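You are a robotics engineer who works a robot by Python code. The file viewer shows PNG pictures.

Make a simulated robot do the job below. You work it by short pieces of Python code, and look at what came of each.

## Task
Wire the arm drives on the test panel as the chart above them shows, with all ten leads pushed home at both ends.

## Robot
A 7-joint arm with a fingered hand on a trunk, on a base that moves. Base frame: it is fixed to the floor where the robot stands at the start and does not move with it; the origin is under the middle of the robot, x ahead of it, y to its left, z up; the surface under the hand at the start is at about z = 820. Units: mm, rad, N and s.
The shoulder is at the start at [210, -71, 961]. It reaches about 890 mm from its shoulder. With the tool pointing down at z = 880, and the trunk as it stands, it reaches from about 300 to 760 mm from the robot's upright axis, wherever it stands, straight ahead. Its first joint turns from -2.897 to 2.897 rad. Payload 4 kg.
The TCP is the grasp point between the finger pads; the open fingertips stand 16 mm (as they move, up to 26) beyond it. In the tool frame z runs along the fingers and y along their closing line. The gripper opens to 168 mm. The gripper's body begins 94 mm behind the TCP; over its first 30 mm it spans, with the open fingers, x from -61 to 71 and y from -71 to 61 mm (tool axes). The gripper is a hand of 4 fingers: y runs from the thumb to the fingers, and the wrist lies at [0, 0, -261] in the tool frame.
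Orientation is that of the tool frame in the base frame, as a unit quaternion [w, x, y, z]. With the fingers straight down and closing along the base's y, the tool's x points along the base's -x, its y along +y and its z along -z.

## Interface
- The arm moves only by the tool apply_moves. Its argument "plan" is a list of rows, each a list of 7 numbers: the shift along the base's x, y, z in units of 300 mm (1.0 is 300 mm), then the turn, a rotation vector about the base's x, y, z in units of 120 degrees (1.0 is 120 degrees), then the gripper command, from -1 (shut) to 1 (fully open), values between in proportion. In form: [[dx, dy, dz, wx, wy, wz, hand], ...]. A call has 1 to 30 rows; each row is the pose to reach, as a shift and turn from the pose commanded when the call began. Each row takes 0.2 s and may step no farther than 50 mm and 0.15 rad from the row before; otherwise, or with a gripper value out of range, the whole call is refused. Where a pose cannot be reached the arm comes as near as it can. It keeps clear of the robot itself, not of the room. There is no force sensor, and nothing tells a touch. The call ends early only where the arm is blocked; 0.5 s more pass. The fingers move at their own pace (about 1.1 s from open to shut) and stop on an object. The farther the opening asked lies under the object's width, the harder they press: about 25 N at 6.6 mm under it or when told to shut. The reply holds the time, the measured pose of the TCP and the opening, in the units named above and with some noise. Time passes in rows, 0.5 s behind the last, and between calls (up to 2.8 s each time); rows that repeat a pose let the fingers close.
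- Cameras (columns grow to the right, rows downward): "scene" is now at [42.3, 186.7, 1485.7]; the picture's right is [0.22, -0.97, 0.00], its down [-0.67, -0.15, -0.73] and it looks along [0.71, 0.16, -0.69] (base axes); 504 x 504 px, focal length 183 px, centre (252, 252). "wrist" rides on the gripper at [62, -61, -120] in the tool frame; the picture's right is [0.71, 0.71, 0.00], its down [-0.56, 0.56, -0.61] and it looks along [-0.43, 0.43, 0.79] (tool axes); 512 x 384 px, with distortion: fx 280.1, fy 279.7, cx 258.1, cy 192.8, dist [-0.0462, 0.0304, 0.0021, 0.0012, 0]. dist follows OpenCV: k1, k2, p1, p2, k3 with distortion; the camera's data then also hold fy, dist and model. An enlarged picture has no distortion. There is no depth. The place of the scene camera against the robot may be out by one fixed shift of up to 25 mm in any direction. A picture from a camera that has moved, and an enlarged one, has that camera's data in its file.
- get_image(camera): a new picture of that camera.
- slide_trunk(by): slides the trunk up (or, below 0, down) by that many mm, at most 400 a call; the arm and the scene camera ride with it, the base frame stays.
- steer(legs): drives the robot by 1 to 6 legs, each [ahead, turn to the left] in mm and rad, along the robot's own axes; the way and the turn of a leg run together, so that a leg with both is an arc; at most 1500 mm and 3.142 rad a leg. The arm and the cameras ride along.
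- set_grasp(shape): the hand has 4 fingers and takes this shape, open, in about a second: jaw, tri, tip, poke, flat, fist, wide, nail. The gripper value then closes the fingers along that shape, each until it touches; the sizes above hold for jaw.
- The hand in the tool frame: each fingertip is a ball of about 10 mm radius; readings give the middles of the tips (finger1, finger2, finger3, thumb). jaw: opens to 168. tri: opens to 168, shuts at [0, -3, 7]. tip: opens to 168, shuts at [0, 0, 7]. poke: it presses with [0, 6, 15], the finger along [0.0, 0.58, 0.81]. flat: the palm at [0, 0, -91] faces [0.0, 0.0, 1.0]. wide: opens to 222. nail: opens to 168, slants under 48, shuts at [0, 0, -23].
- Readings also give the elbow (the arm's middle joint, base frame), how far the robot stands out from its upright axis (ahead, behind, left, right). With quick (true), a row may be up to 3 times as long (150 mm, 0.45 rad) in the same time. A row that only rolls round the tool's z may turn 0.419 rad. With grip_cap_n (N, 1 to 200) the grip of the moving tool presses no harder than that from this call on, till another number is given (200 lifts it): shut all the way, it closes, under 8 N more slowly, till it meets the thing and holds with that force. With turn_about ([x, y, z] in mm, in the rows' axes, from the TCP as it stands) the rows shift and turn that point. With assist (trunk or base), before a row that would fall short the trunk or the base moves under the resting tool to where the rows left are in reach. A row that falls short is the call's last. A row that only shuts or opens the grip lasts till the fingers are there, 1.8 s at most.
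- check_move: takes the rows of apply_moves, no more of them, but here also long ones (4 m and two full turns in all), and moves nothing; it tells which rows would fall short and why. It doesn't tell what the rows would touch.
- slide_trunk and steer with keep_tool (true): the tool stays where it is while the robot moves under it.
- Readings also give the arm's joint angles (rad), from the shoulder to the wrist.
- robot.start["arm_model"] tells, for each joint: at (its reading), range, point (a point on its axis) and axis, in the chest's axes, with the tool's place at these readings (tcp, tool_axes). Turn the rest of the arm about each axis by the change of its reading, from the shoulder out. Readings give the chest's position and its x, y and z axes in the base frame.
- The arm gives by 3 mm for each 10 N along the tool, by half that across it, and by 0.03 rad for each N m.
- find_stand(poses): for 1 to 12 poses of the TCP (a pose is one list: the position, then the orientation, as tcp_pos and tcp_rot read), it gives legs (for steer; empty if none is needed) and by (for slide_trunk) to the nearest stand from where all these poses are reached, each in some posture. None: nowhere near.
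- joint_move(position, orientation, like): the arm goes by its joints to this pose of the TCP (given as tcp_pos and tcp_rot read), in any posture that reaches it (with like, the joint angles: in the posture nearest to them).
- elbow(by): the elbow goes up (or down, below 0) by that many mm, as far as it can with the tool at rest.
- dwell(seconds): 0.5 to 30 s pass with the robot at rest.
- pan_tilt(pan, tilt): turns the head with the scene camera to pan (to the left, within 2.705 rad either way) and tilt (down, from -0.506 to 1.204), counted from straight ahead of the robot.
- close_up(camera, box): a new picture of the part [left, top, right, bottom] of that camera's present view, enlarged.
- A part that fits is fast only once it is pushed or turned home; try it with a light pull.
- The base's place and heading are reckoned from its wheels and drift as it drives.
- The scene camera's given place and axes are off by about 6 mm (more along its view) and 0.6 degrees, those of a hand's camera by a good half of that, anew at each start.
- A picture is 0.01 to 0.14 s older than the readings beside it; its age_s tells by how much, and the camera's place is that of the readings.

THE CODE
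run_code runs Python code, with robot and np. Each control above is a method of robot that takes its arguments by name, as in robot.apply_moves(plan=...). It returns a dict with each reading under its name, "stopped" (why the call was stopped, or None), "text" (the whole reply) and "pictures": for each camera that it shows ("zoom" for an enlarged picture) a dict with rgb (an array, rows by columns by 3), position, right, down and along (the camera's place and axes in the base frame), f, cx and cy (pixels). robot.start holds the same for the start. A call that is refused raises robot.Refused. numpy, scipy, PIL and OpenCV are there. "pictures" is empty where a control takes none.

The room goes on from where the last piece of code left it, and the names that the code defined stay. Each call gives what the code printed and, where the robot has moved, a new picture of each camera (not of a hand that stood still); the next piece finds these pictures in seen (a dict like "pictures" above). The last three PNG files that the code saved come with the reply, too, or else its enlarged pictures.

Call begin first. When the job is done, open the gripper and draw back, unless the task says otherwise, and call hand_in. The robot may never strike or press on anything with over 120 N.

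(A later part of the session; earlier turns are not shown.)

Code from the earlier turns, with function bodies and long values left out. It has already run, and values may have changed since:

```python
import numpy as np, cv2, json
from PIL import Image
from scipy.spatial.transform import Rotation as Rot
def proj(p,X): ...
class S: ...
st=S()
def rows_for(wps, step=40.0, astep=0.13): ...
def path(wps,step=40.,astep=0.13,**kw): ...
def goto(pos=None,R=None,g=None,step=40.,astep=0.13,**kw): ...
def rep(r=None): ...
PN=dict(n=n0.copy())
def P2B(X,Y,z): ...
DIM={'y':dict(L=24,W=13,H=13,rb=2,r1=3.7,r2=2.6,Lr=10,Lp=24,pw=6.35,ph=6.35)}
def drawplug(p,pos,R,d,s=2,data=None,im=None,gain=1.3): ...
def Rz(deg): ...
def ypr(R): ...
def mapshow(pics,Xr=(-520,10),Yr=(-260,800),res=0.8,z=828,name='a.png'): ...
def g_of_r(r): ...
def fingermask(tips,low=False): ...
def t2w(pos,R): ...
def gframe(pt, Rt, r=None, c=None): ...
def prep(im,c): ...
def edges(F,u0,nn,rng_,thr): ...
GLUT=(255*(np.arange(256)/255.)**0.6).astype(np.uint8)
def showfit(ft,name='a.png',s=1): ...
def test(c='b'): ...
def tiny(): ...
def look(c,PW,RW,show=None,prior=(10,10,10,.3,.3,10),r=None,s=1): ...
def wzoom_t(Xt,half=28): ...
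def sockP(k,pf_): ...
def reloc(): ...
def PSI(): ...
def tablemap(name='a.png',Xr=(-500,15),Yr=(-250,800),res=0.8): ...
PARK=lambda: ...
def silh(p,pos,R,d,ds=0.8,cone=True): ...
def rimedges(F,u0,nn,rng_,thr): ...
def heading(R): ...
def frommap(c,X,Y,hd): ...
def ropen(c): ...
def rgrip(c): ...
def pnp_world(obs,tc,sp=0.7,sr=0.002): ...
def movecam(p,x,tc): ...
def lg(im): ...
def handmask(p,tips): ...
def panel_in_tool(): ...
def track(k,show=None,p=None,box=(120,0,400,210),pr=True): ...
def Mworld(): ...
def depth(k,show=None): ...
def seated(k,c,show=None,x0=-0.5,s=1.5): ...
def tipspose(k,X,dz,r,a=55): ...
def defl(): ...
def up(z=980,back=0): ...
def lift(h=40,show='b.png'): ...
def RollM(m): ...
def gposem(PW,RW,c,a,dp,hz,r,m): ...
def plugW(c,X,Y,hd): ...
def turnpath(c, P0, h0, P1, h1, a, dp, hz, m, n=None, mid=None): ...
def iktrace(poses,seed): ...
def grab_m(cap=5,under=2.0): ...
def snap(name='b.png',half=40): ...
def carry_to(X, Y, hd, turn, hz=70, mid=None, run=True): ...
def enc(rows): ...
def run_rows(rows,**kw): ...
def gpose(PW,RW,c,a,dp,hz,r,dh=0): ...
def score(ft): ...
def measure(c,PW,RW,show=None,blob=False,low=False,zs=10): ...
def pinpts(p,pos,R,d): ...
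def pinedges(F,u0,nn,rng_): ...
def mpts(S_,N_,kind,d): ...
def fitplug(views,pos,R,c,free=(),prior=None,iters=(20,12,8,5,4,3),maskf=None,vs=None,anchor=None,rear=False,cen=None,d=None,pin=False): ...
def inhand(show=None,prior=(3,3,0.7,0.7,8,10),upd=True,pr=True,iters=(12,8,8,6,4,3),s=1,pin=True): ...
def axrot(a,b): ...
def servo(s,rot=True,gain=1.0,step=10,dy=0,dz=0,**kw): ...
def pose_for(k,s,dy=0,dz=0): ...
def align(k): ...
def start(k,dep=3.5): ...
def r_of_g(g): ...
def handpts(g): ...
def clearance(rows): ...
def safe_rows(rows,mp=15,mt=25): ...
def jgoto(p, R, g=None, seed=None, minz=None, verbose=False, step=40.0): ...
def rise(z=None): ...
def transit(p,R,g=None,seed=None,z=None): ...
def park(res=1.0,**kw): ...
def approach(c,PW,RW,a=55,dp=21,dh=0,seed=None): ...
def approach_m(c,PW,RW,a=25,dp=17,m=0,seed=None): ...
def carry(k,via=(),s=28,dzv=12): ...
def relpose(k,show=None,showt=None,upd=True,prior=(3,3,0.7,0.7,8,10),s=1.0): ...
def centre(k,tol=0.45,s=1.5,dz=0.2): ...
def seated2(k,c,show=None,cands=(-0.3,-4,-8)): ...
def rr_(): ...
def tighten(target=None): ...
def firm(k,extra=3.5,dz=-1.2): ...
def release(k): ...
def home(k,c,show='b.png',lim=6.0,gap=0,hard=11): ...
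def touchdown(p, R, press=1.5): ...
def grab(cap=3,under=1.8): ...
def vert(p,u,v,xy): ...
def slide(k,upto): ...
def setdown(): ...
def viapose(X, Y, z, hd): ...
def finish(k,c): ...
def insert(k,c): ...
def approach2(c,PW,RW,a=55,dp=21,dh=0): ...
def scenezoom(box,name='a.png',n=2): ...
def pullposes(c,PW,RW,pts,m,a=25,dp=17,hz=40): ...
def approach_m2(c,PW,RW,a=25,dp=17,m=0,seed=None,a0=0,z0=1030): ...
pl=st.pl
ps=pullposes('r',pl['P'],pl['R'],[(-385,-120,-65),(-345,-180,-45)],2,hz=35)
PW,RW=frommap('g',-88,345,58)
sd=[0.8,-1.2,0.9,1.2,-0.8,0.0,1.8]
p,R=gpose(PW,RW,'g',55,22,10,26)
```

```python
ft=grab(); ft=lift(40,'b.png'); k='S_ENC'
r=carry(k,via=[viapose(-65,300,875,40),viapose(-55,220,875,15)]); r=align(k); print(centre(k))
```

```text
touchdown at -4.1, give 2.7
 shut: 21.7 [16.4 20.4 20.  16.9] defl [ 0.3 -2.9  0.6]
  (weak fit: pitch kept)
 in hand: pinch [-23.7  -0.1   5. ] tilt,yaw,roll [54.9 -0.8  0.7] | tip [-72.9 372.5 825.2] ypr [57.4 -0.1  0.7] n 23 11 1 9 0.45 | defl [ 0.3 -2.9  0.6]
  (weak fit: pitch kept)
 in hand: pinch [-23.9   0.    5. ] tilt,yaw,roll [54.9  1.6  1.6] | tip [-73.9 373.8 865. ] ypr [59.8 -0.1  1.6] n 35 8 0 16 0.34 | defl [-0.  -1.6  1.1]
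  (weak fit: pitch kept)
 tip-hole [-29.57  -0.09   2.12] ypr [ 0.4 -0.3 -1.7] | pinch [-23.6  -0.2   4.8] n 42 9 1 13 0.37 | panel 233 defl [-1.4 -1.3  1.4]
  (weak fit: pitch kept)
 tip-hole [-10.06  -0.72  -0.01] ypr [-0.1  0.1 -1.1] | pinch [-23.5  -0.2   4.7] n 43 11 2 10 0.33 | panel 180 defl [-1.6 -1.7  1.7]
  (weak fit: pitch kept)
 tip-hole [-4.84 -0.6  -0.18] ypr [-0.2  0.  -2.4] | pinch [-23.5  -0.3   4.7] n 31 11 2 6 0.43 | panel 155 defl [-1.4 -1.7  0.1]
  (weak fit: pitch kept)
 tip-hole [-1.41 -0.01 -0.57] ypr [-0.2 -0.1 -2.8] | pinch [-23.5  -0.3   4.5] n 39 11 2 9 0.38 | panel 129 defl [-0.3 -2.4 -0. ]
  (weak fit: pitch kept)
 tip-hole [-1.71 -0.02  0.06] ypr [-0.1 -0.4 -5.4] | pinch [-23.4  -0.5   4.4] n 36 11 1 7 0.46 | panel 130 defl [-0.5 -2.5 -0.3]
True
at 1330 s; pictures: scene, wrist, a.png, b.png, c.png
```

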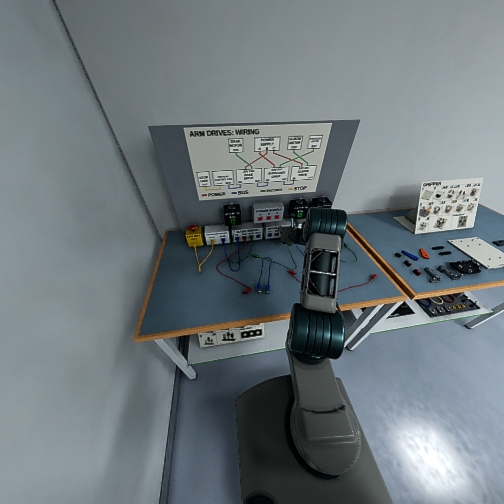

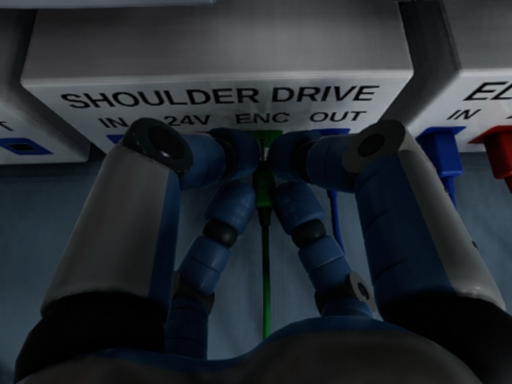

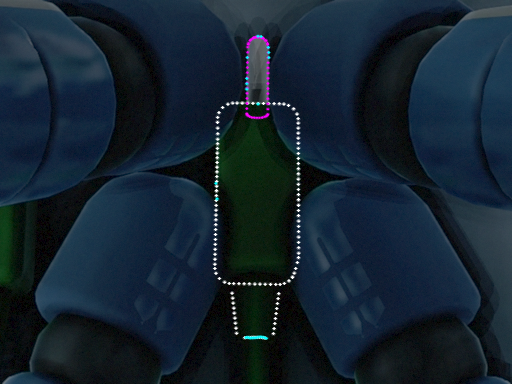

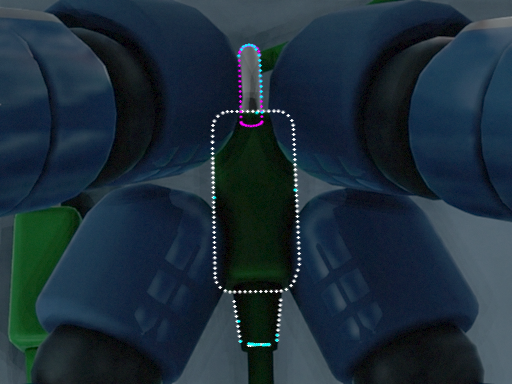

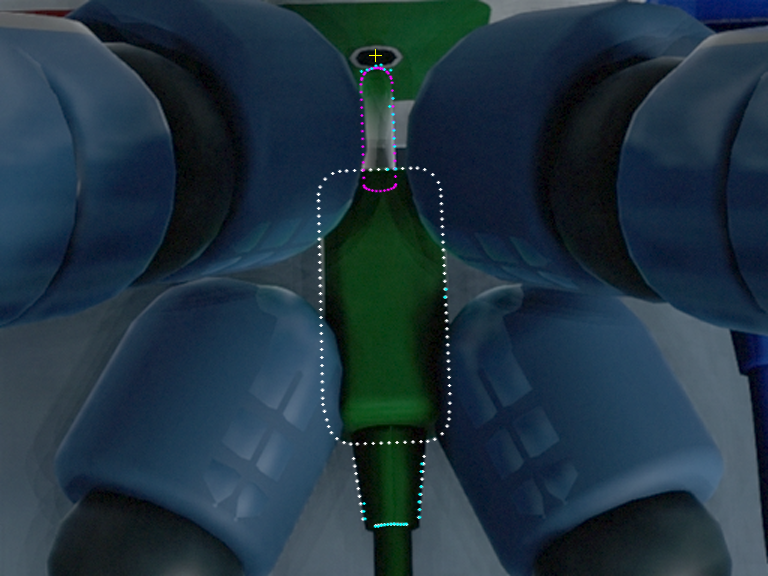

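```python
insert(k,'g')
```

```text
(weak fit: pitch kept)
 tip-hole [ 3.66 -0.03  0.58] ypr [-1.4 -0.5 -5.9] | pinch [-23.2  -0.5   4.4] n 33 10 0 5 0.29 | panel 75 defl [-1.2 -0.8  1.2]
 firm: 20.5 [ 8.  17.6 17.4 11.9] defl [-1.2 -1.6  1.8]
  push [(3.0, [-3.8, -2.4, 1.7]), (6.0, [-3.2, -1.1, -0.1]), (9.0, [-4.7, -0.5, -0.0]), (12.0, [-2.9, -1.5, -0.5]), (14.8, [-4.3, -1.2, -0.0])] advance 11.8 of 10.3
 open: 35.4 [24.9 24.6 24.6 24.3]
 seated S_ENC : gap -0.20 [-0.1  0. ] ypr [-0.3 -1.7 -2.9] n 79 11 0.22 panel 88
 home: (defl,advance-gap) [(-4.5, 1.5), (0.6, 8.8), (-1.4, 9.0), (-3.1, 9.5), (-4.8, 10.0), (-6.7, 10.3)] [-7.7 -2.2 -0.2]
 seated S_ENC : gap -0.36 [-0.2 -0. ] ypr [-0.7 -1.  -1.8] n 83 11 0.25 panel 94
final gap S_ENC -0.36
at 1357 s; pictures: scene, wrist, a.png, b.png
```

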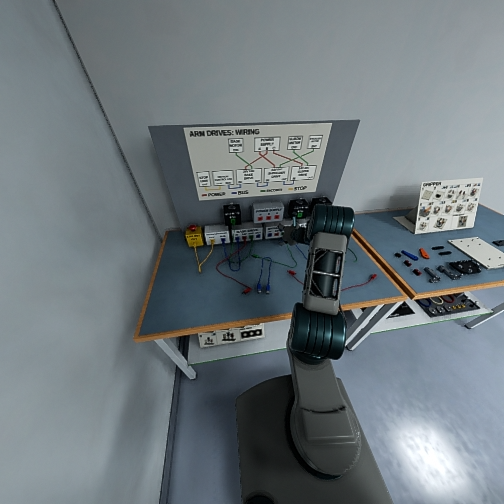

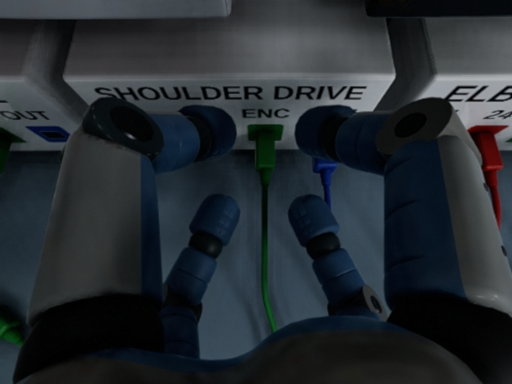

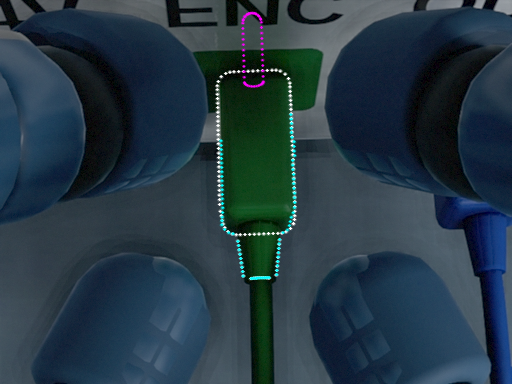

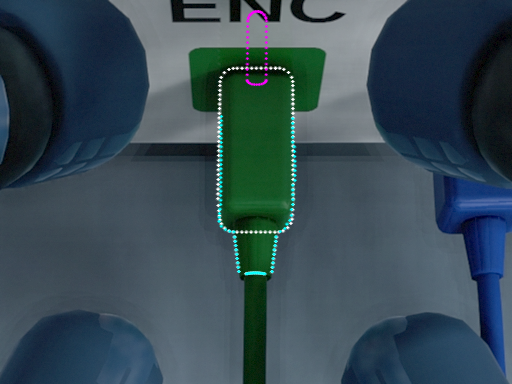

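```python
park(1.0); rep(); print(st.last['chest position'])
mapshow(st.map,(-420,10),(100,500),0.45,name='b.png');
```

```text
t 1361.7 tcp [589.8, -193.8, 1059.6] err [-1.14 -3.38 -0.4 ] rerr(deg) [ 0.11 -0.04 -0.07] open 37.5 q [0.752, 0.347, 0.525, 1.218, -0.494, 0.812, 2.217] elbow [281.4, 92.6, 1285.8]
[14.0, 332.9, 1075.9]
at 1362 s; pictures: scene, wrist, a.png, b.png
```

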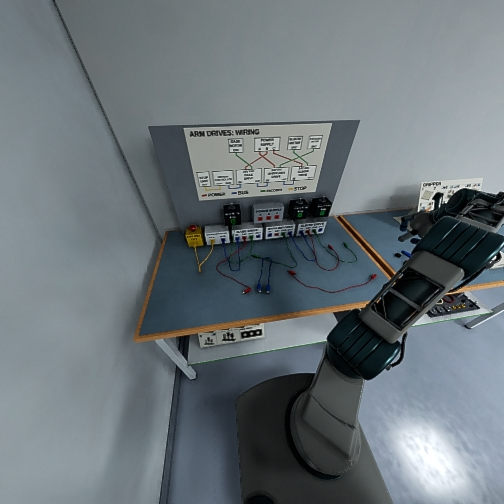

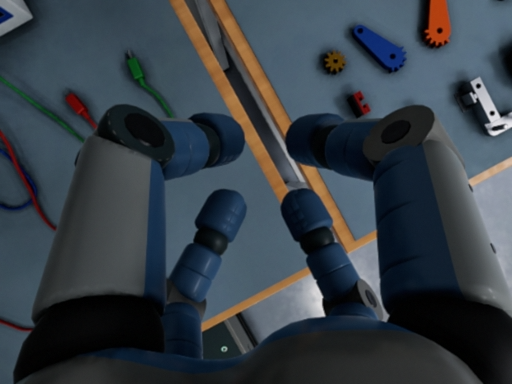

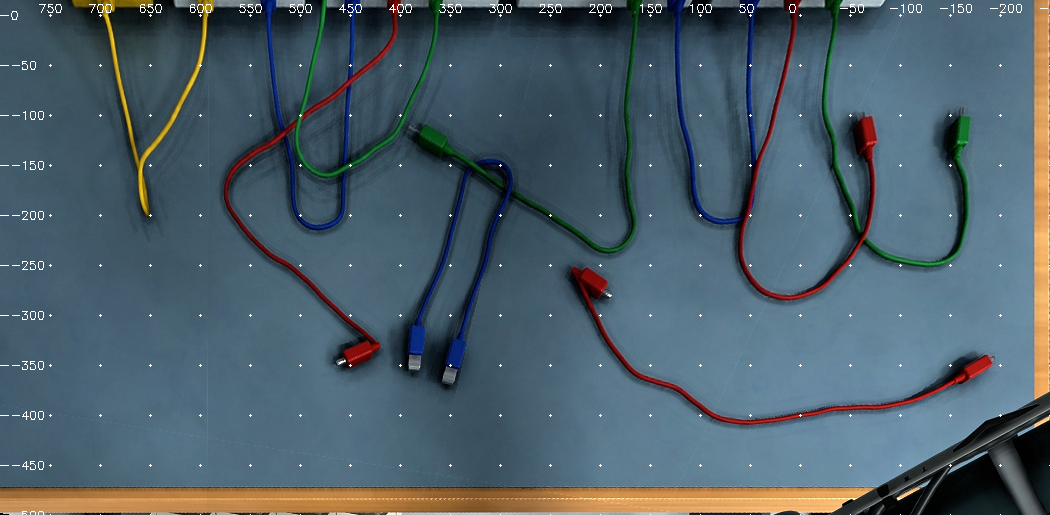

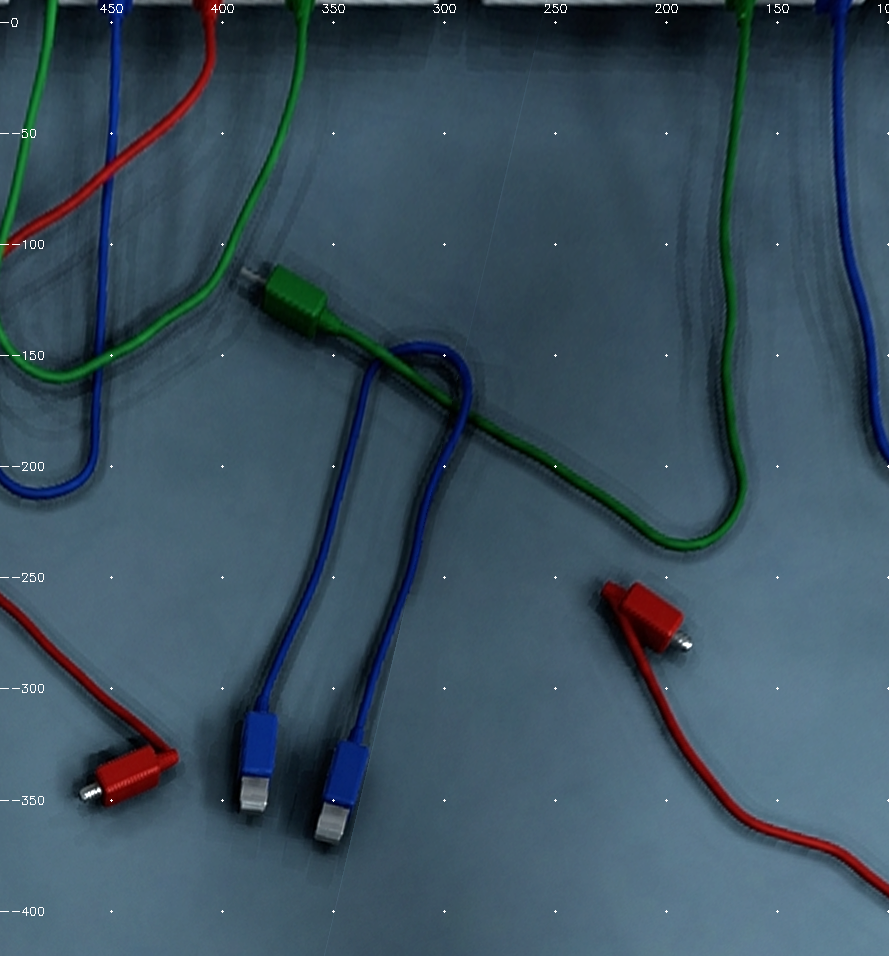

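```python
PW,RW=frommap('b',-340,343,165)
pts=[(-340,320,195,60),(-325,285,225,65),(-300,255,255,70),(-265,235,285,70),(-225,230,315,70),(-170,240,345,65),(-100,252,365,55),(-100,252,365,10)]
for m in (2,1,3):
    ps=pullposes('b',PW,RW,pts,m,hz=50)
    for j7 in (2,0,-2):
        tr=iktrace(ps,[-0.3,0.3,0.6,1.8,0,1.2,j7])
        if tr[:,7].max()<1: print('m',m,j7); print(tr.round(2)); break
print(clearance([(p,R,g_of_r(26)) for p,R in pullposes('b',PW,RW,pts,2,hz=50)]))
```

```text
map: front at [-348.46  347.32  827.55] heading 165.6 n 93 / 121 0.19
m 2 2
[[-0.32  0.48  0.68  1.68 -0.1   1.21  2.53  0.  ]
 [-0.32  0.49  0.6   1.66 -0.13  1.32  2.55  0.  ]
 [-0.12  0.05  0.58  1.67  0.34  1.31  1.85  0.  ]
 [-0.04 -0.16  0.55  1.71  0.65  1.17  1.2   0.  ]
 [ 0.03 -0.27  0.47  1.84  0.68  0.94  0.75  0.  ]
 [ 0.13 -0.36  0.38  1.97  0.58  0.69  0.35  0.  ]
 [ 0.26 -0.43  0.33  2.02  0.4   0.48 -0.08  0.  ]
 [ 0.4  -0.44  0.42  1.89  0.14  0.41 -0.57  0.  ]
 [ 0.42 -0.37  0.66  1.52 -0.07  0.52 -0.88  0.  ]
 [ 0.42 -0.37  0.76  1.54 -0.07  0.41 -0.89  0.  ]]
m 1 2
[[-0.05  0.12  0.65  1.74 -0.19  1.18  1.11  0.  ]
 [-0.06  0.14  0.56  1.73 -0.23  1.28  1.15  0.  ]
 [ 0.11 -0.25  0.57  1.66  0.23  1.33  0.44  0.  ]
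 [ 0.15 -0.42  0.57  1.68  0.63  1.21 -0.3   0.  ]
 [ 0.21 -0.53  0.49  1.8   0.69  0.98 -0.77  0.  ]
 [ 0.31 -0.62  0.42  1.92  0.6   0.73 -1.17  0.  ]
 [ 0.44 -0.68  0.38  1.96  0.43  0.52 -1.6   0.  ]
 [ 0.55 -0.66  0.46  1.82  0.17  0.44 -2.09  0.  ]
 [ 0.54 -0.54  0.7   1.47 -0.05  0.54 -2.42  0.  ]
 [ 0.54 -0.54  0.79  1.48 -0.05  0.44 -2.43  0.  ]]
m 3 2
[[-0.92  1.07  1.18  0.81  1.19  1.62  2.82  0.01]
 [-0.84  0.98  1.02  0.97  1.17  1.62  2.86  0.  ]
 [-0.73  0.77  0.89  1.17  1.07  1.42  2.57  0.  ]
 [-0.76  0.79  0.79  1.33  0.95  1.18  2.24  0.  ]
 [-0.82  0.88  0.67  1.5   0.75  0.91  1.93  0.  ]
 [-0.82  0.98  0.56  1.66  0.51  0.66  1.56  0.  ]
 [-0.76  1.04  0.51  1.74  0.23  0.5   1.13  0.  ]
 [-0.62  1.    0.57  1.65 -0.06  0.49  0.7   0.  ]
 [-0.43  0.8   0.77  1.34 -0.24  0.62  0.5   0.  ]
 [-0.44  0.81  0.86  1.36 -0.22  0.52  0.47  0.  ]]
(66.7, -3.1)
at 1362 s; pictures: none, as the robot has not moved
```

```python
ft=approach_m2('b',PW,RW,a=25,dp=17,m=2,seed=[-0.32,0.49,0.6,1.66,-0.13,1.2,2.55]); rep()
```

```text
plug [-353.1  350.8  827. ] ypr [164.7   1.    1.2] n 64 11 13 0.31 | defl [-1.5 -2.2  0.7]
 plug [-355.7  350.9  824.4] ypr [163.7  -1.   -0.3] n 88 11 13 0.23 | defl [-1.5 -0.8  1. ]
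t 1368.0 tcp [532.4, 385.4, 859.0] err [-1.47 -0.93  1.04] rerr(deg) [-0.22  0.1   0.2 ] open 37.0 q [-0.143, 0.251, 0.604, 1.751, -0.171, 1.218, 2.649] elbow [413.3, 360.5, 1270.5]
at 1368 s; pictures: scene, wrist, a.png
```

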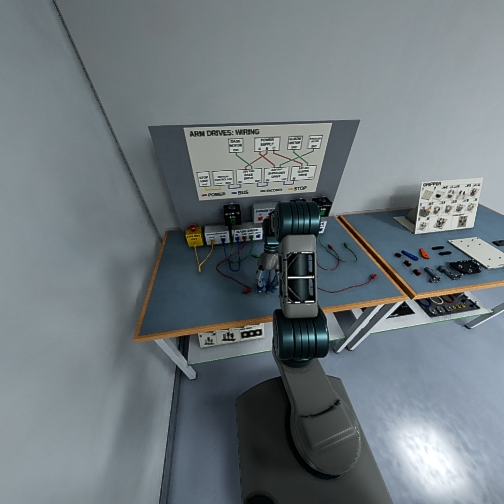

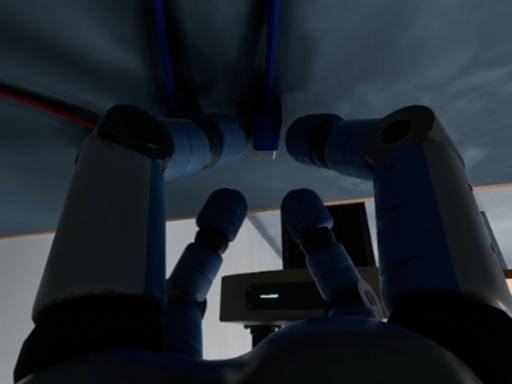

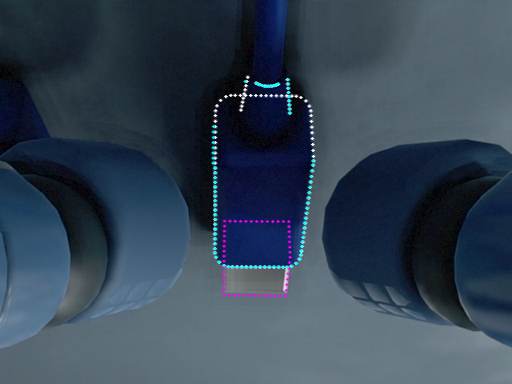

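```python
pl=st.pl; pl['P']=P2B(-352.5,350.3,826.6); grab_m()
ps=pullposes('b',pl['P'],pl['R'],pts[:-1],2,hz=50)
path([(ps[1][0],ps[1][1],None,6)]); snap('b.png')
safe_rows(rows_for([(p,R,None,10) for p,R in ps[2:]],10,0.07),10,10); rep(); snap('c.png')
pl['P'],pl['R']=plugW('b',-100,252,5); setdown(); park(1.0)
```

```text
down: defl [ 0.79 -1.57  3.87]
 shut: 25.3 [[21.3, -0.3, 5.7], [0.3, 14.8, 3.3], [-16.1, 0.0, 3.3], [-0.3, -20.2, 6.4]] defl [ 0.95 -2.19  2.37]
t 1385.2 tcp [782.0, 304.0, 887.3] err [-0.16 -1.24 -0.32] rerr(deg) [-0.25 -0.31  0.1 ] open 23.2 q [0.557, -0.553, 0.7, 1.461, -0.045, 0.539, -0.855] elbow [413.5, 267.2, 1252.5]
 set down: defl [ 0.9 -2.2  2.8] open 36.4 [27.9 25.8 27.1 26.6]
at 1402 s; pictures: scene, wrist, b.png, c.png, a.png
```

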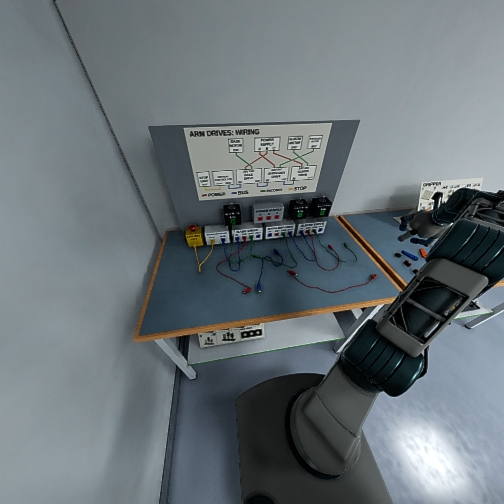

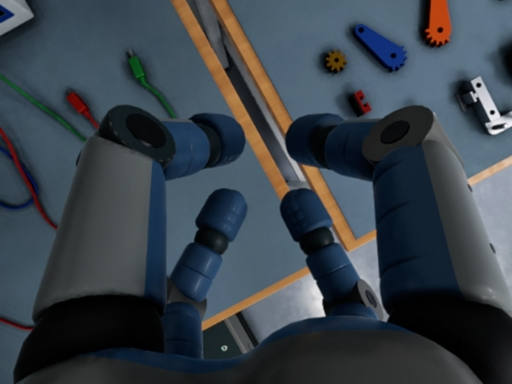

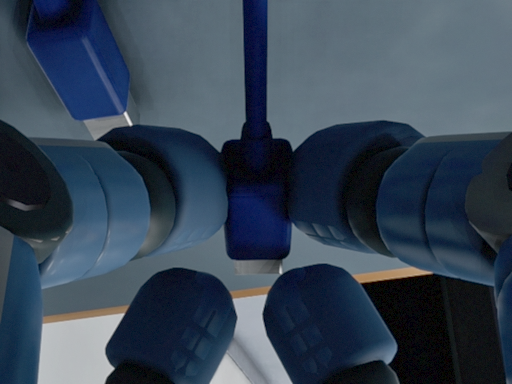

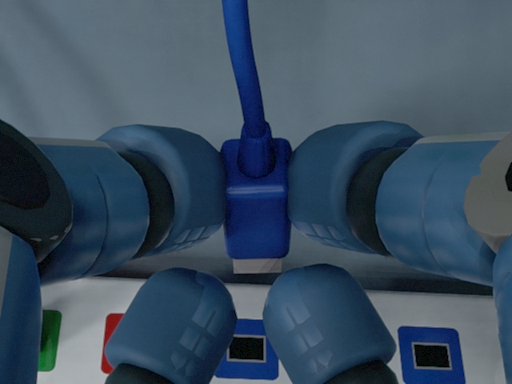

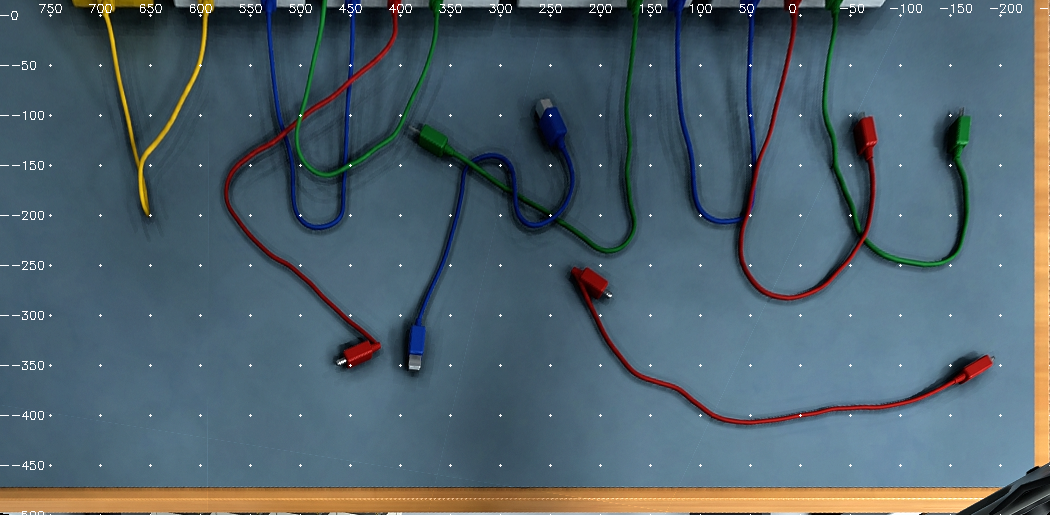

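```python
PW,RW=frommap('b',-110,248,20)
ft=approach('b',PW,RW,a=55,dp=21); rep()
```

```text
map: front at [-98.28 253.41 827.55] heading 25.6 n 126 / 133 0.44
 plug [-100.4  256.3  828.4] ypr [24.5 -1.3 17.7] n 97 11 18 0.19 | defl [-0.4 -2.8 -0.1]
 plug [-100.9  255.9  828.2] ypr [24.3 -1.6 17.1] n 92 11 16 0.16 | defl [ 0.7 -1.2  1.6]
t 1407.3 tcp [772.9, 301.2, 863.6] err [ 0.76 -1.13  1.62] rerr(deg) [ 0.06 -0.08 -0.09] open 34.7 q [0.627, -0.316, 0.789, 1.857, -0.613, -0.258, 1.691] elbow [418.2, 198.6, 1234.5]
at 1407 s; pictures: scene, wrist, a.png
```

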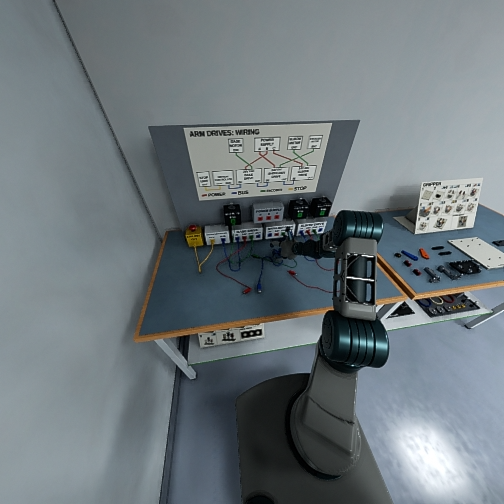

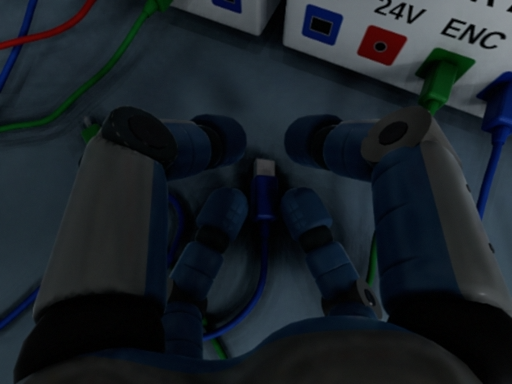

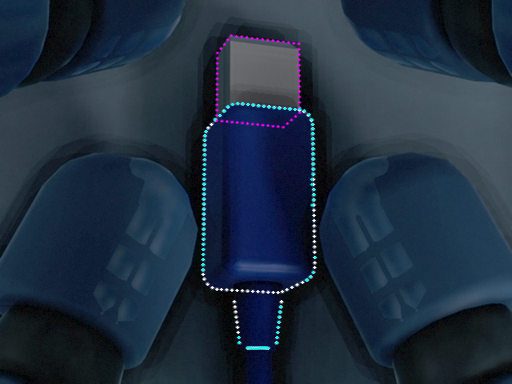

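```python
ft=grab(); ft=lift(40,'b.png'); snap('c.png',30)
```

```text
touchdown at -1.5, give 2.6
 shut: 25.7 [19.5 21.8 21.2 20.3] defl [-1.1 -2.7  2.5]
 in hand: pinch [-21.6  -0.1   2.3] tilt,yaw,roll [54.9 -1.8  0. ] | tip [-88.  260.4 826.3] ypr [22.5 -0.1  0. ] n 50 9 8 0 0.34 | defl [-1.1 -2.7  2.5]
 in hand: pinch [-22.3   0.7   2.9] tilt,yaw,roll [53.2 -1.4  0.1] | tip [-88.1 260.8 867. ] ypr [23.  -1.8  0.2] n 59 10 9 0 0.43 | defl [-2.2 -2.7 -0.4]
at 1418 s; pictures: scene, wrist, a.png, b.png, c.png
```

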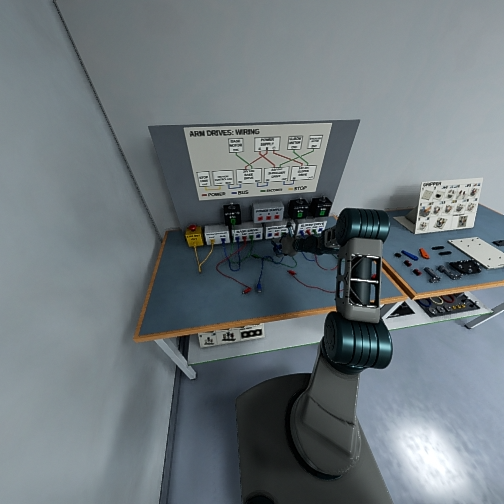

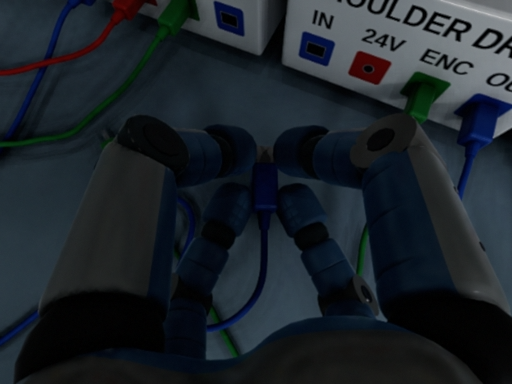

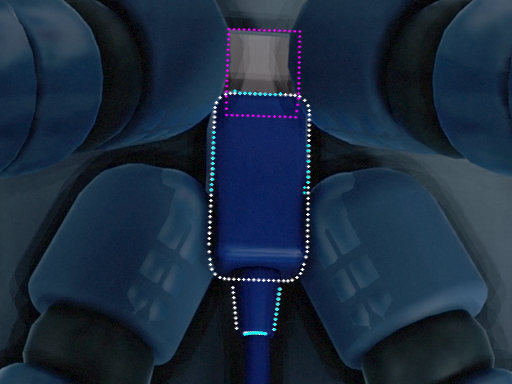

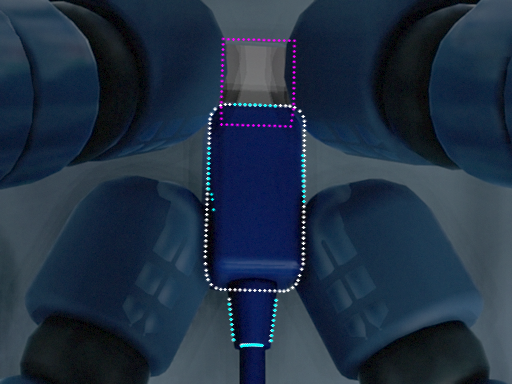

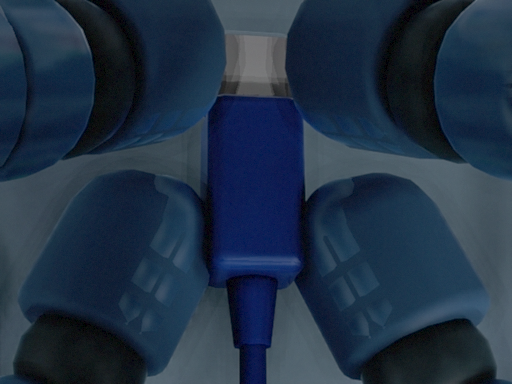

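```python
k='S_IN'; r=carry(k); r=align(k); print(centre(k))
```

```text
tip-hole [-28.77  -1.21   1.16] ypr [0.7 0.6 0.1] | pinch [-22.3   0.7   2.9] n 59 11 9 0 0.25 | panel 189 defl [-0.7 -2.5  1.7]
 tip-hole [-10.13   0.06  -0.37] ypr [-0.3 -0.1  0.1] | pinch [-22.7  -0.1   2.9] n 60 11 9 0 0.35 | panel 89 defl [-0.5 -1.   1.4]
 tip-hole [-3.13  0.2  -0.27] ypr [-0.3 -0.8  0. ] | pinch [-22.7  -0.1   2.9] n 60 11 9 0 0.39 | panel 54 defl [ 1.6 -1.   0.2]
 tip-hole [-3.03  0.3  -0.35] ypr [-0.4 -0.7 -0. ] | pinch [-22.7  -0.1   2.8] n 59 11 9 0 0.39 | panel 53 defl [ 0.6 -0.8 -0.1]
 tip-hole [-0.79 -0.02 -0.43] ypr [-0.3 -0.7  0. ] | pinch [-22.7  -0.1   2.8] n 59 10 9 0 0.34 | panel 42 defl [ 1.  -1.2 -0.3]
 tip-hole [-0.66  0.02  0.38] ypr [-0.4 -0.9  0. ] | pinch [-22.7  -0.1   2.9] n 59 11 9 0 0.38 | panel 40 defl [ 0.  -2.8  1. ]
True
at 1423 s; pictures: scene, wrist, c.png
```

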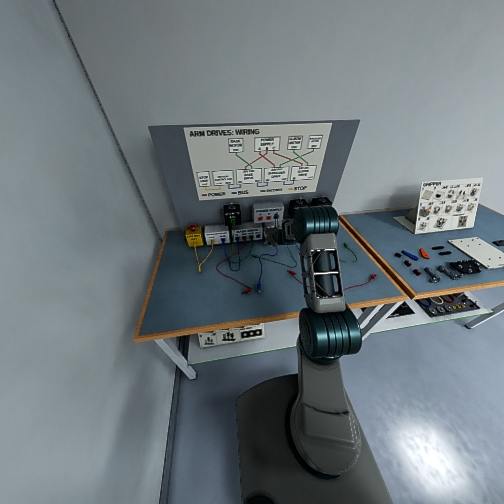

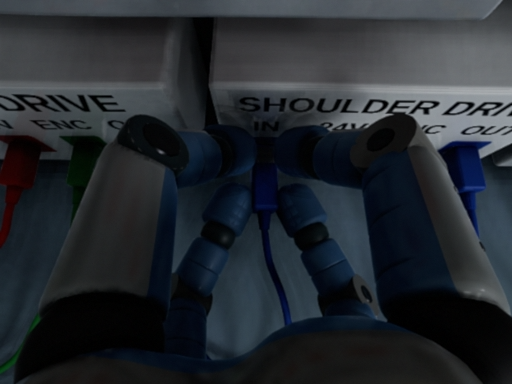

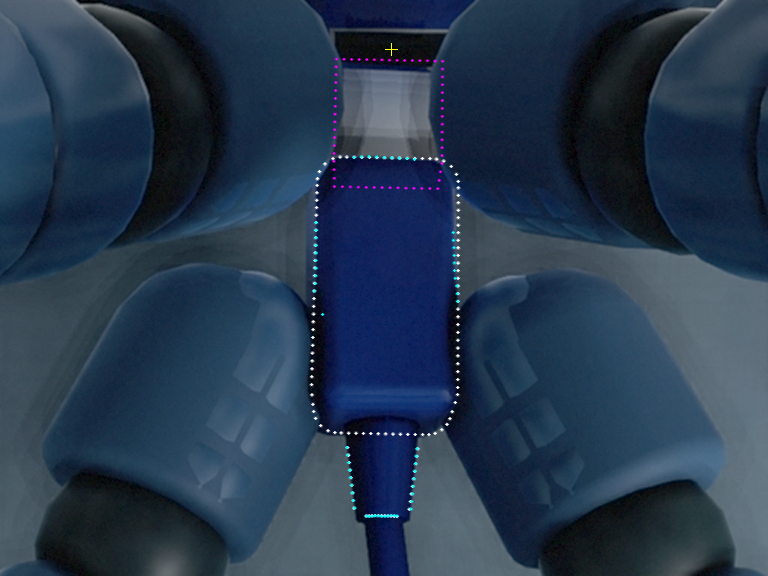

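```python
pl=st.pl; p=wzoom_t(pl['pt']-pl['Rt'][:,0]*13,24); mf=fingermask(st.last['fingertips'],True)
for roll in (0,4,8):
    f_=fitplug([p],pl['pt'],pl['Rt']@Rot.from_euler('x',roll,degrees=True).as_matrix(),'b',prior=[3,3,0.7,8,2,10],iters=(10,8,5,4,3),maskf=mf,rear=False)
    print(roll,gframe(f_['pos'],f_['R']),f_['n'],f_['med'])
Image.fromarray(cv2.resize((255*(p['rgb']/255.)**0.5).astype(np.uint8),None,fx=2,fy=2,interpolation=cv2.INTER_CUBIC)).save('a.png')
```

```text
0 (array([-22.58,  -0.19,   2.77]), array([52.78,  1.34,  7.76])) 38 0.13518554544976324
4 (array([-22.57,  -0.18,   2.78]), array([52.72,  1.38,  7.93])) 38 0.12732503287941183
8 (array([-22.56,  -0.18,   2.77]), array([52.65,  1.36,  7.9 ])) 38 0.1486178969523594
at 1423 s; pictures: a.png
```

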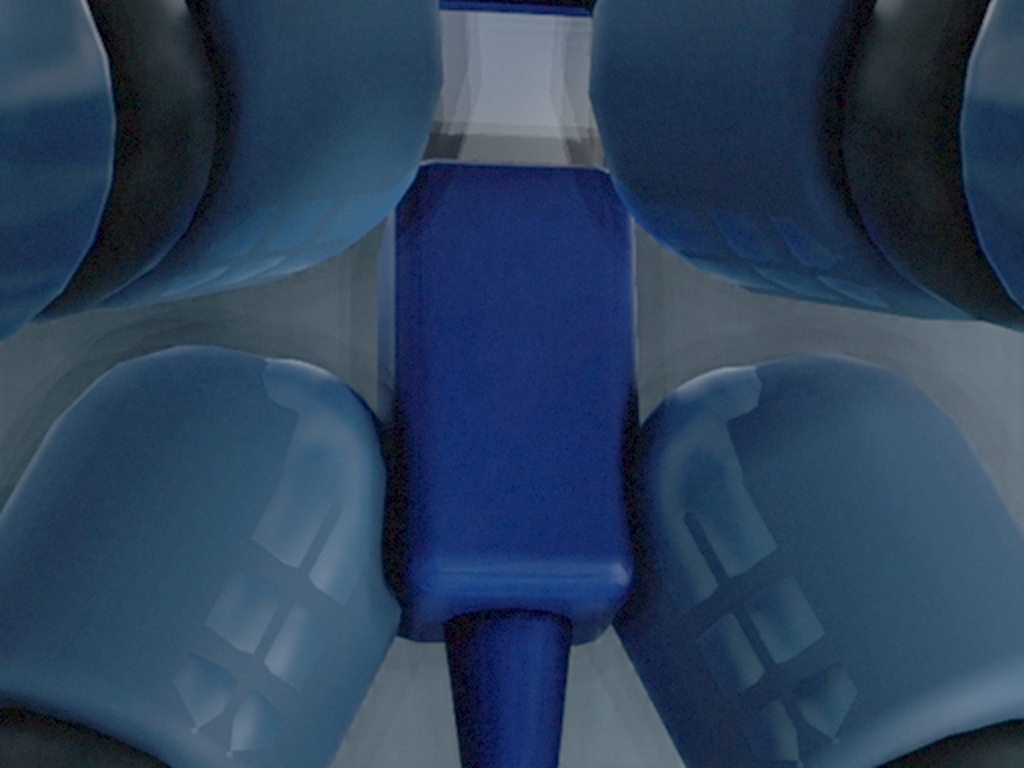

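```python
goto(st.pos-PN['n']*10,step=4)
pl['pt'],pl['Rt']=f_['pos'],f_['R']; pl['anchor']=(f_['pos'],f_['R'])
relpose(k,prior=(3,3,0.7,3,8,10)); r=align(k); print(centre(k))
```

```text
tip-hole [-11.61   1.47   1.16] ypr [2.  0.6 8. ] | pinch [-22.6  -0.2   2.5] n 49 11 9 0 0.16 | panel 94 defl [ 0.4 -1.9  0.3]
 tip-hole [-10.54  -2.43  -0.14] ypr [-2.6 -1.1 -0.3] | pinch [-22.7   0.4   2.9] n 52 11 8 0 0.38 | panel 92 defl [-0.7 -2.5 -0.7]
 tip-hole [-4.7   0.2  -0.14] ypr [-0.1 -0.7 -0.3] | pinch [-22.7   0.4   3. ] n 51 10 8 0 0.42 | panel 56 defl [ 0.5 -1.7 -0.5]
 tip-hole [-1.87  0.2  -0.11] ypr [-0.1 -0.7 -0.2] | pinch [-22.7   0.4   2.9] n 52 8 8 0 0.44 | panel 41 defl [-0.1 -1.8  0.5]
True
at 1426 s; pictures: scene, wrist, c.png
```

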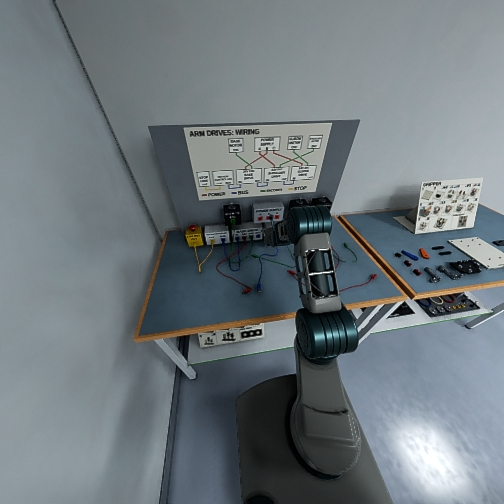

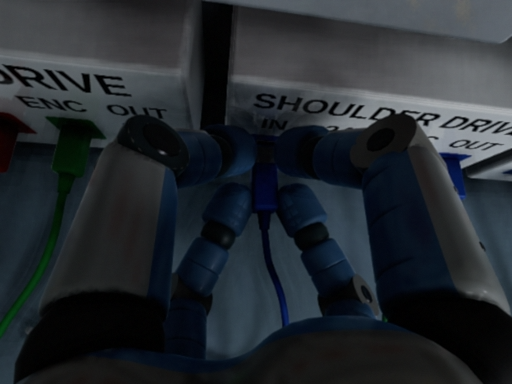

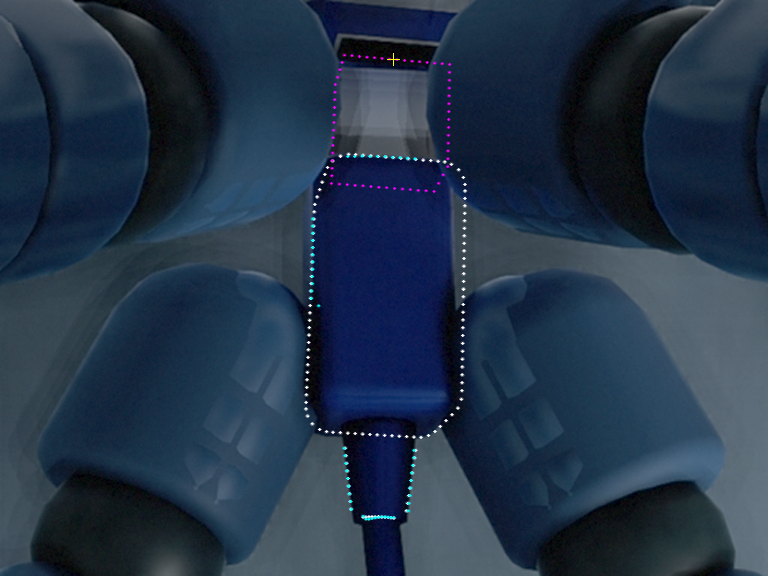

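```python
good=(f_['pos'].copy(),f_['R'].copy())
def relpose2(k,show='c.png'):
    tr=track(k,None,pr=False); pl=st.pl; d=DIM[pl['c']]
    p=wzoom_t(good[0]-good[1][:,0]*13,27); mf=fingermask(st.last['fingertips'],True); fs=[]
    for dy in (-0.5,0,0.5,1.0):
        fs.append(fitplug([p],good[0]+good[1][:,1]*dy,good[1],pl['c'],prior=[3,3,0.7,4,1,4],iters=(5,4,3,3),maskf=mf,rear=False))
    ft=max(fs,key=lambda f:f['n']*np.exp(-2*f['med'])); pl['pt'],pl['Rt']=ft['pos'],ft['R']
    tip=tr['M'].T@(ft['pos']+ft['R'][:,0]*d['Lp']-tr['c']); e=ypr(tr['M'].T@ft['R'])
    print(' tip-hole',tip,'ypr',e.round(1),[(f['n'],round(f['med'],2)) for f in fs],gframe(ft['pos'],ft['R']))
    im=drawplug(p,ft['pos'],ft['R'],ft['d'],1.5,ft['data'][0],im=cv2.resize(GLUT[p['rgb']],None,fx=1.5,fy=1.5,interpolation=cv2.INTER_CUBIC))
    cv2.drawMarker(im,tuple(int(round((a+.5)*1.5-.5)) for a in proj(p,tr['c'])),(255,255,0),0,12,1); Image.fromarray(im).save(show)
    st.rel=dict(tip=tip,R=tr['M'].T@ft['R'],ft=ft,tr=tr)
relpose2(k)
```

```text
tip-hole [-1.96  2.86 -0.43] ypr [ 3.2 -0.2  1.7] [(50, 0.19), (50, 0.19), (50, 0.19), (50, 0.19)] (array([-22.69,  -0.14,   2.92]), array([53.08,  1.54,  9.55]))
at 1426 s; pictures: c.png
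```

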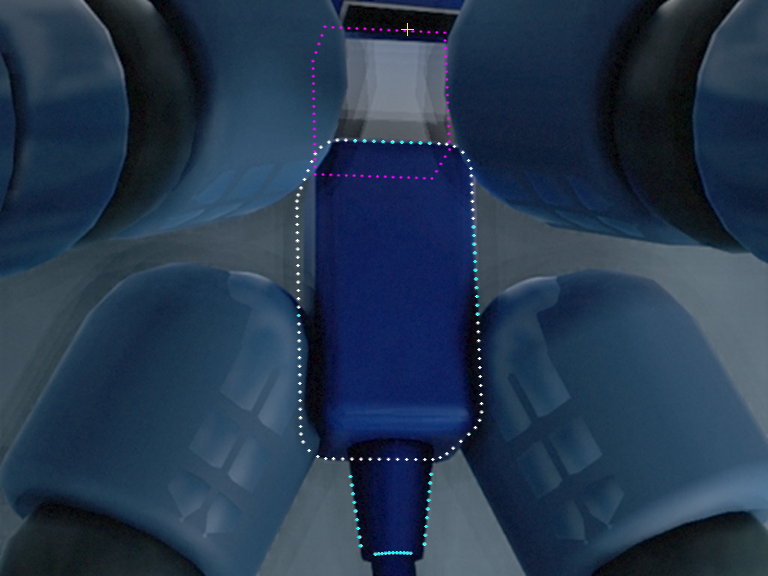

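```python
goto(st.pos-PN['n']*3,step=3); st.rel['tip'][0]-=3; st.rel['R']=Rz(2.8)
servo(4.5,rot=True); relpose2(k)
for i in range(5):
    t=st.rel['tip']
    if t[0]>-2.5 and max(abs(t[1]),abs(t[2]-0.2))<0.45: break
    servo(1.5,rot=False,gain=0.7,dz=0.2); relpose2(k)
```

```text
tip-hole [-5.11  0.17  0.45] ypr [0.1 0.  0. ] [(49, 0.16), (50, 0.14), (50, 0.13), (50, 0.14)] (array([-22.69,  -0.16,   2.97]), array([53.18,  1.28,  7.78]))
 tip-hole [-0.73 -0.24 -0.1 ] ypr [ 0.4 -0.3  2.1] [(50, 0.18), (50, 0.15), (50, 0.15), (50, 0.15)] (array([-22.67,  -0.16,   2.78]), array([52.91,  1.66, 10.02]))
at 1428 s; pictures: scene, wrist, c.png
```

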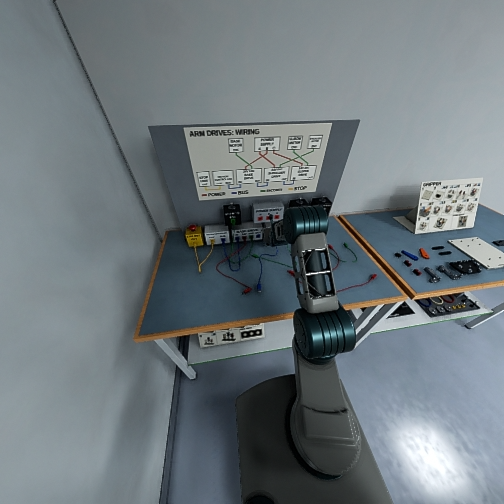

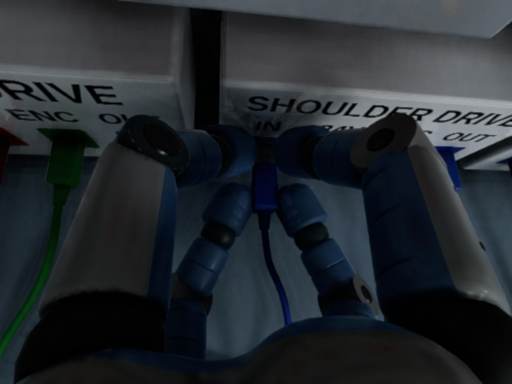

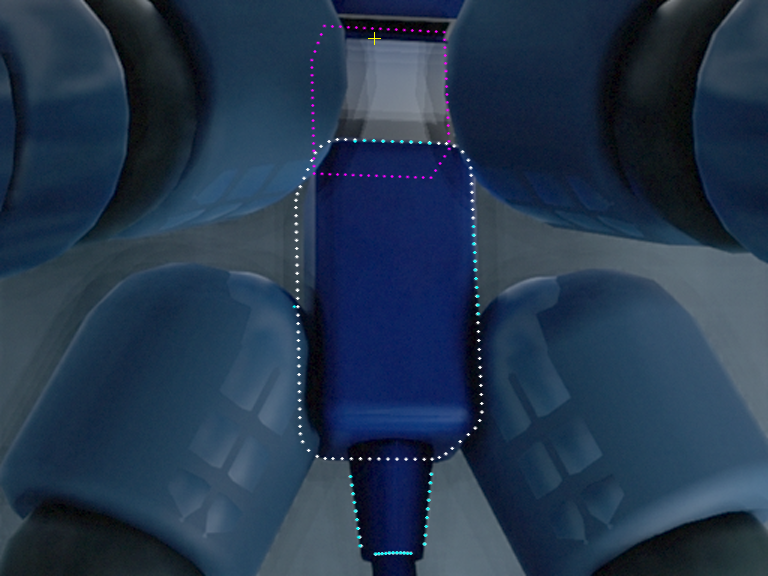

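```python
goto(st.pos+PN['n']*(3.5-st.rel['tip'][0])+Mworld()[:,1]*0.2,step=1.5); relpose2(k); print(defl())
```

```text
tip-hole [ 2.57 -0.12 -0.63] ypr [ 0.4  0.2 -0.9] [(51, 0.26), (50, 0.28), (50, 0.28), (50, 0.28)] (array([-21.68,  -0.19,   2.94]), array([53.32,  1.76,  7.04]))
[-0.07 -2.19 -0.26]
at 1429 s; pictures: scene, wrist, c.png
```

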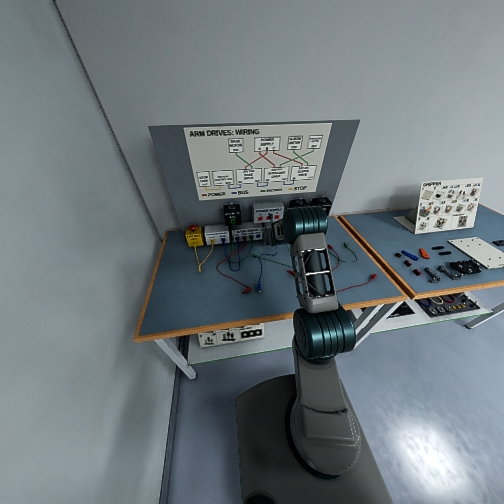

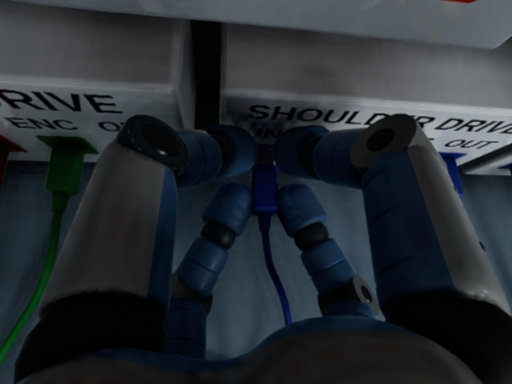

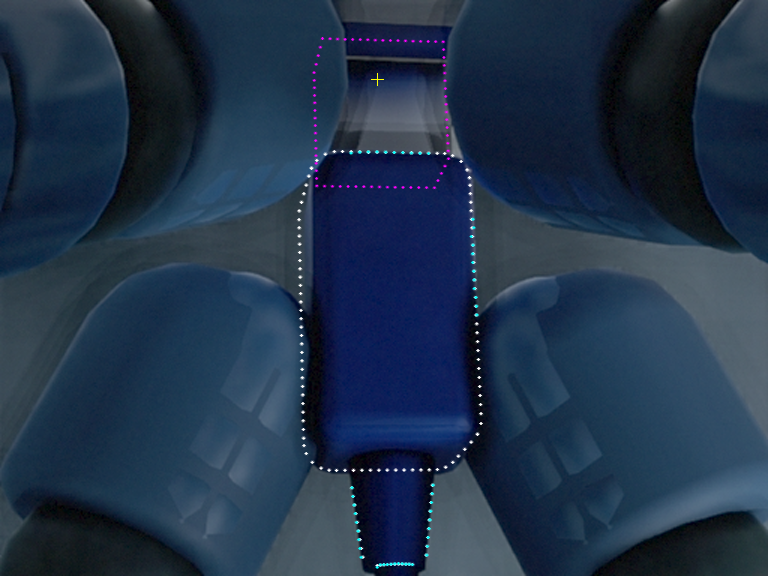

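```python
pl=st.pl; P,Rw=st.pos+st.R@pl['pt'],st.R@pl['Rt']; dR=Rot.from_rotvec(Rw[:,0]*np.radians(4)).as_matrix()
goto(P+dR@(st.pos-P)+PN['n']*1.5,dR@st.R,astep=0.03); st.rel['tip'][0]+=1; finish(k,'b')
```

```text
firm: 24.6 [ 7.8 19.8 20.2 11.3] defl [-1.6 -0.1  0.1]
  push [(3.0, [-2.9, -1.4, 0.0]), (6.0, [-3.1, -1.2, 1.1]), (9.0, [-5.6, -1.9, -0.1]), (12.0, [-7.4, -1.6, -1.7])] advance 5.8 of 8.4
 open: 36.3 [28.8 26.6 28.2 27.1]
 seated S_IN : gap 4.41 [-0.9  0.1] ypr [-0.2  0.2 -5. ] n 66 11 0.36 panel 68
 home: (defl,advance-gap) [(-0.6, 1.0), (-0.3, 3.5), (-2.2, 3.8), (-3.9, 4.3), (-4.0, 6.3), (-5.4, 7.2), (-7.4, 7.4), (-9.3, 7.7), (-10.1, 9.1)] [-11.2  -1.1  -0.9]
 seated S_IN : gap -0.94 [ 0.3 -0.2] ypr [ 0.9 -2.4  3.9] n 65 11 0.24 panel 59
final gap S_IN -0.94
at 1457 s; pictures: scene, wrist, a.png, b.png
```

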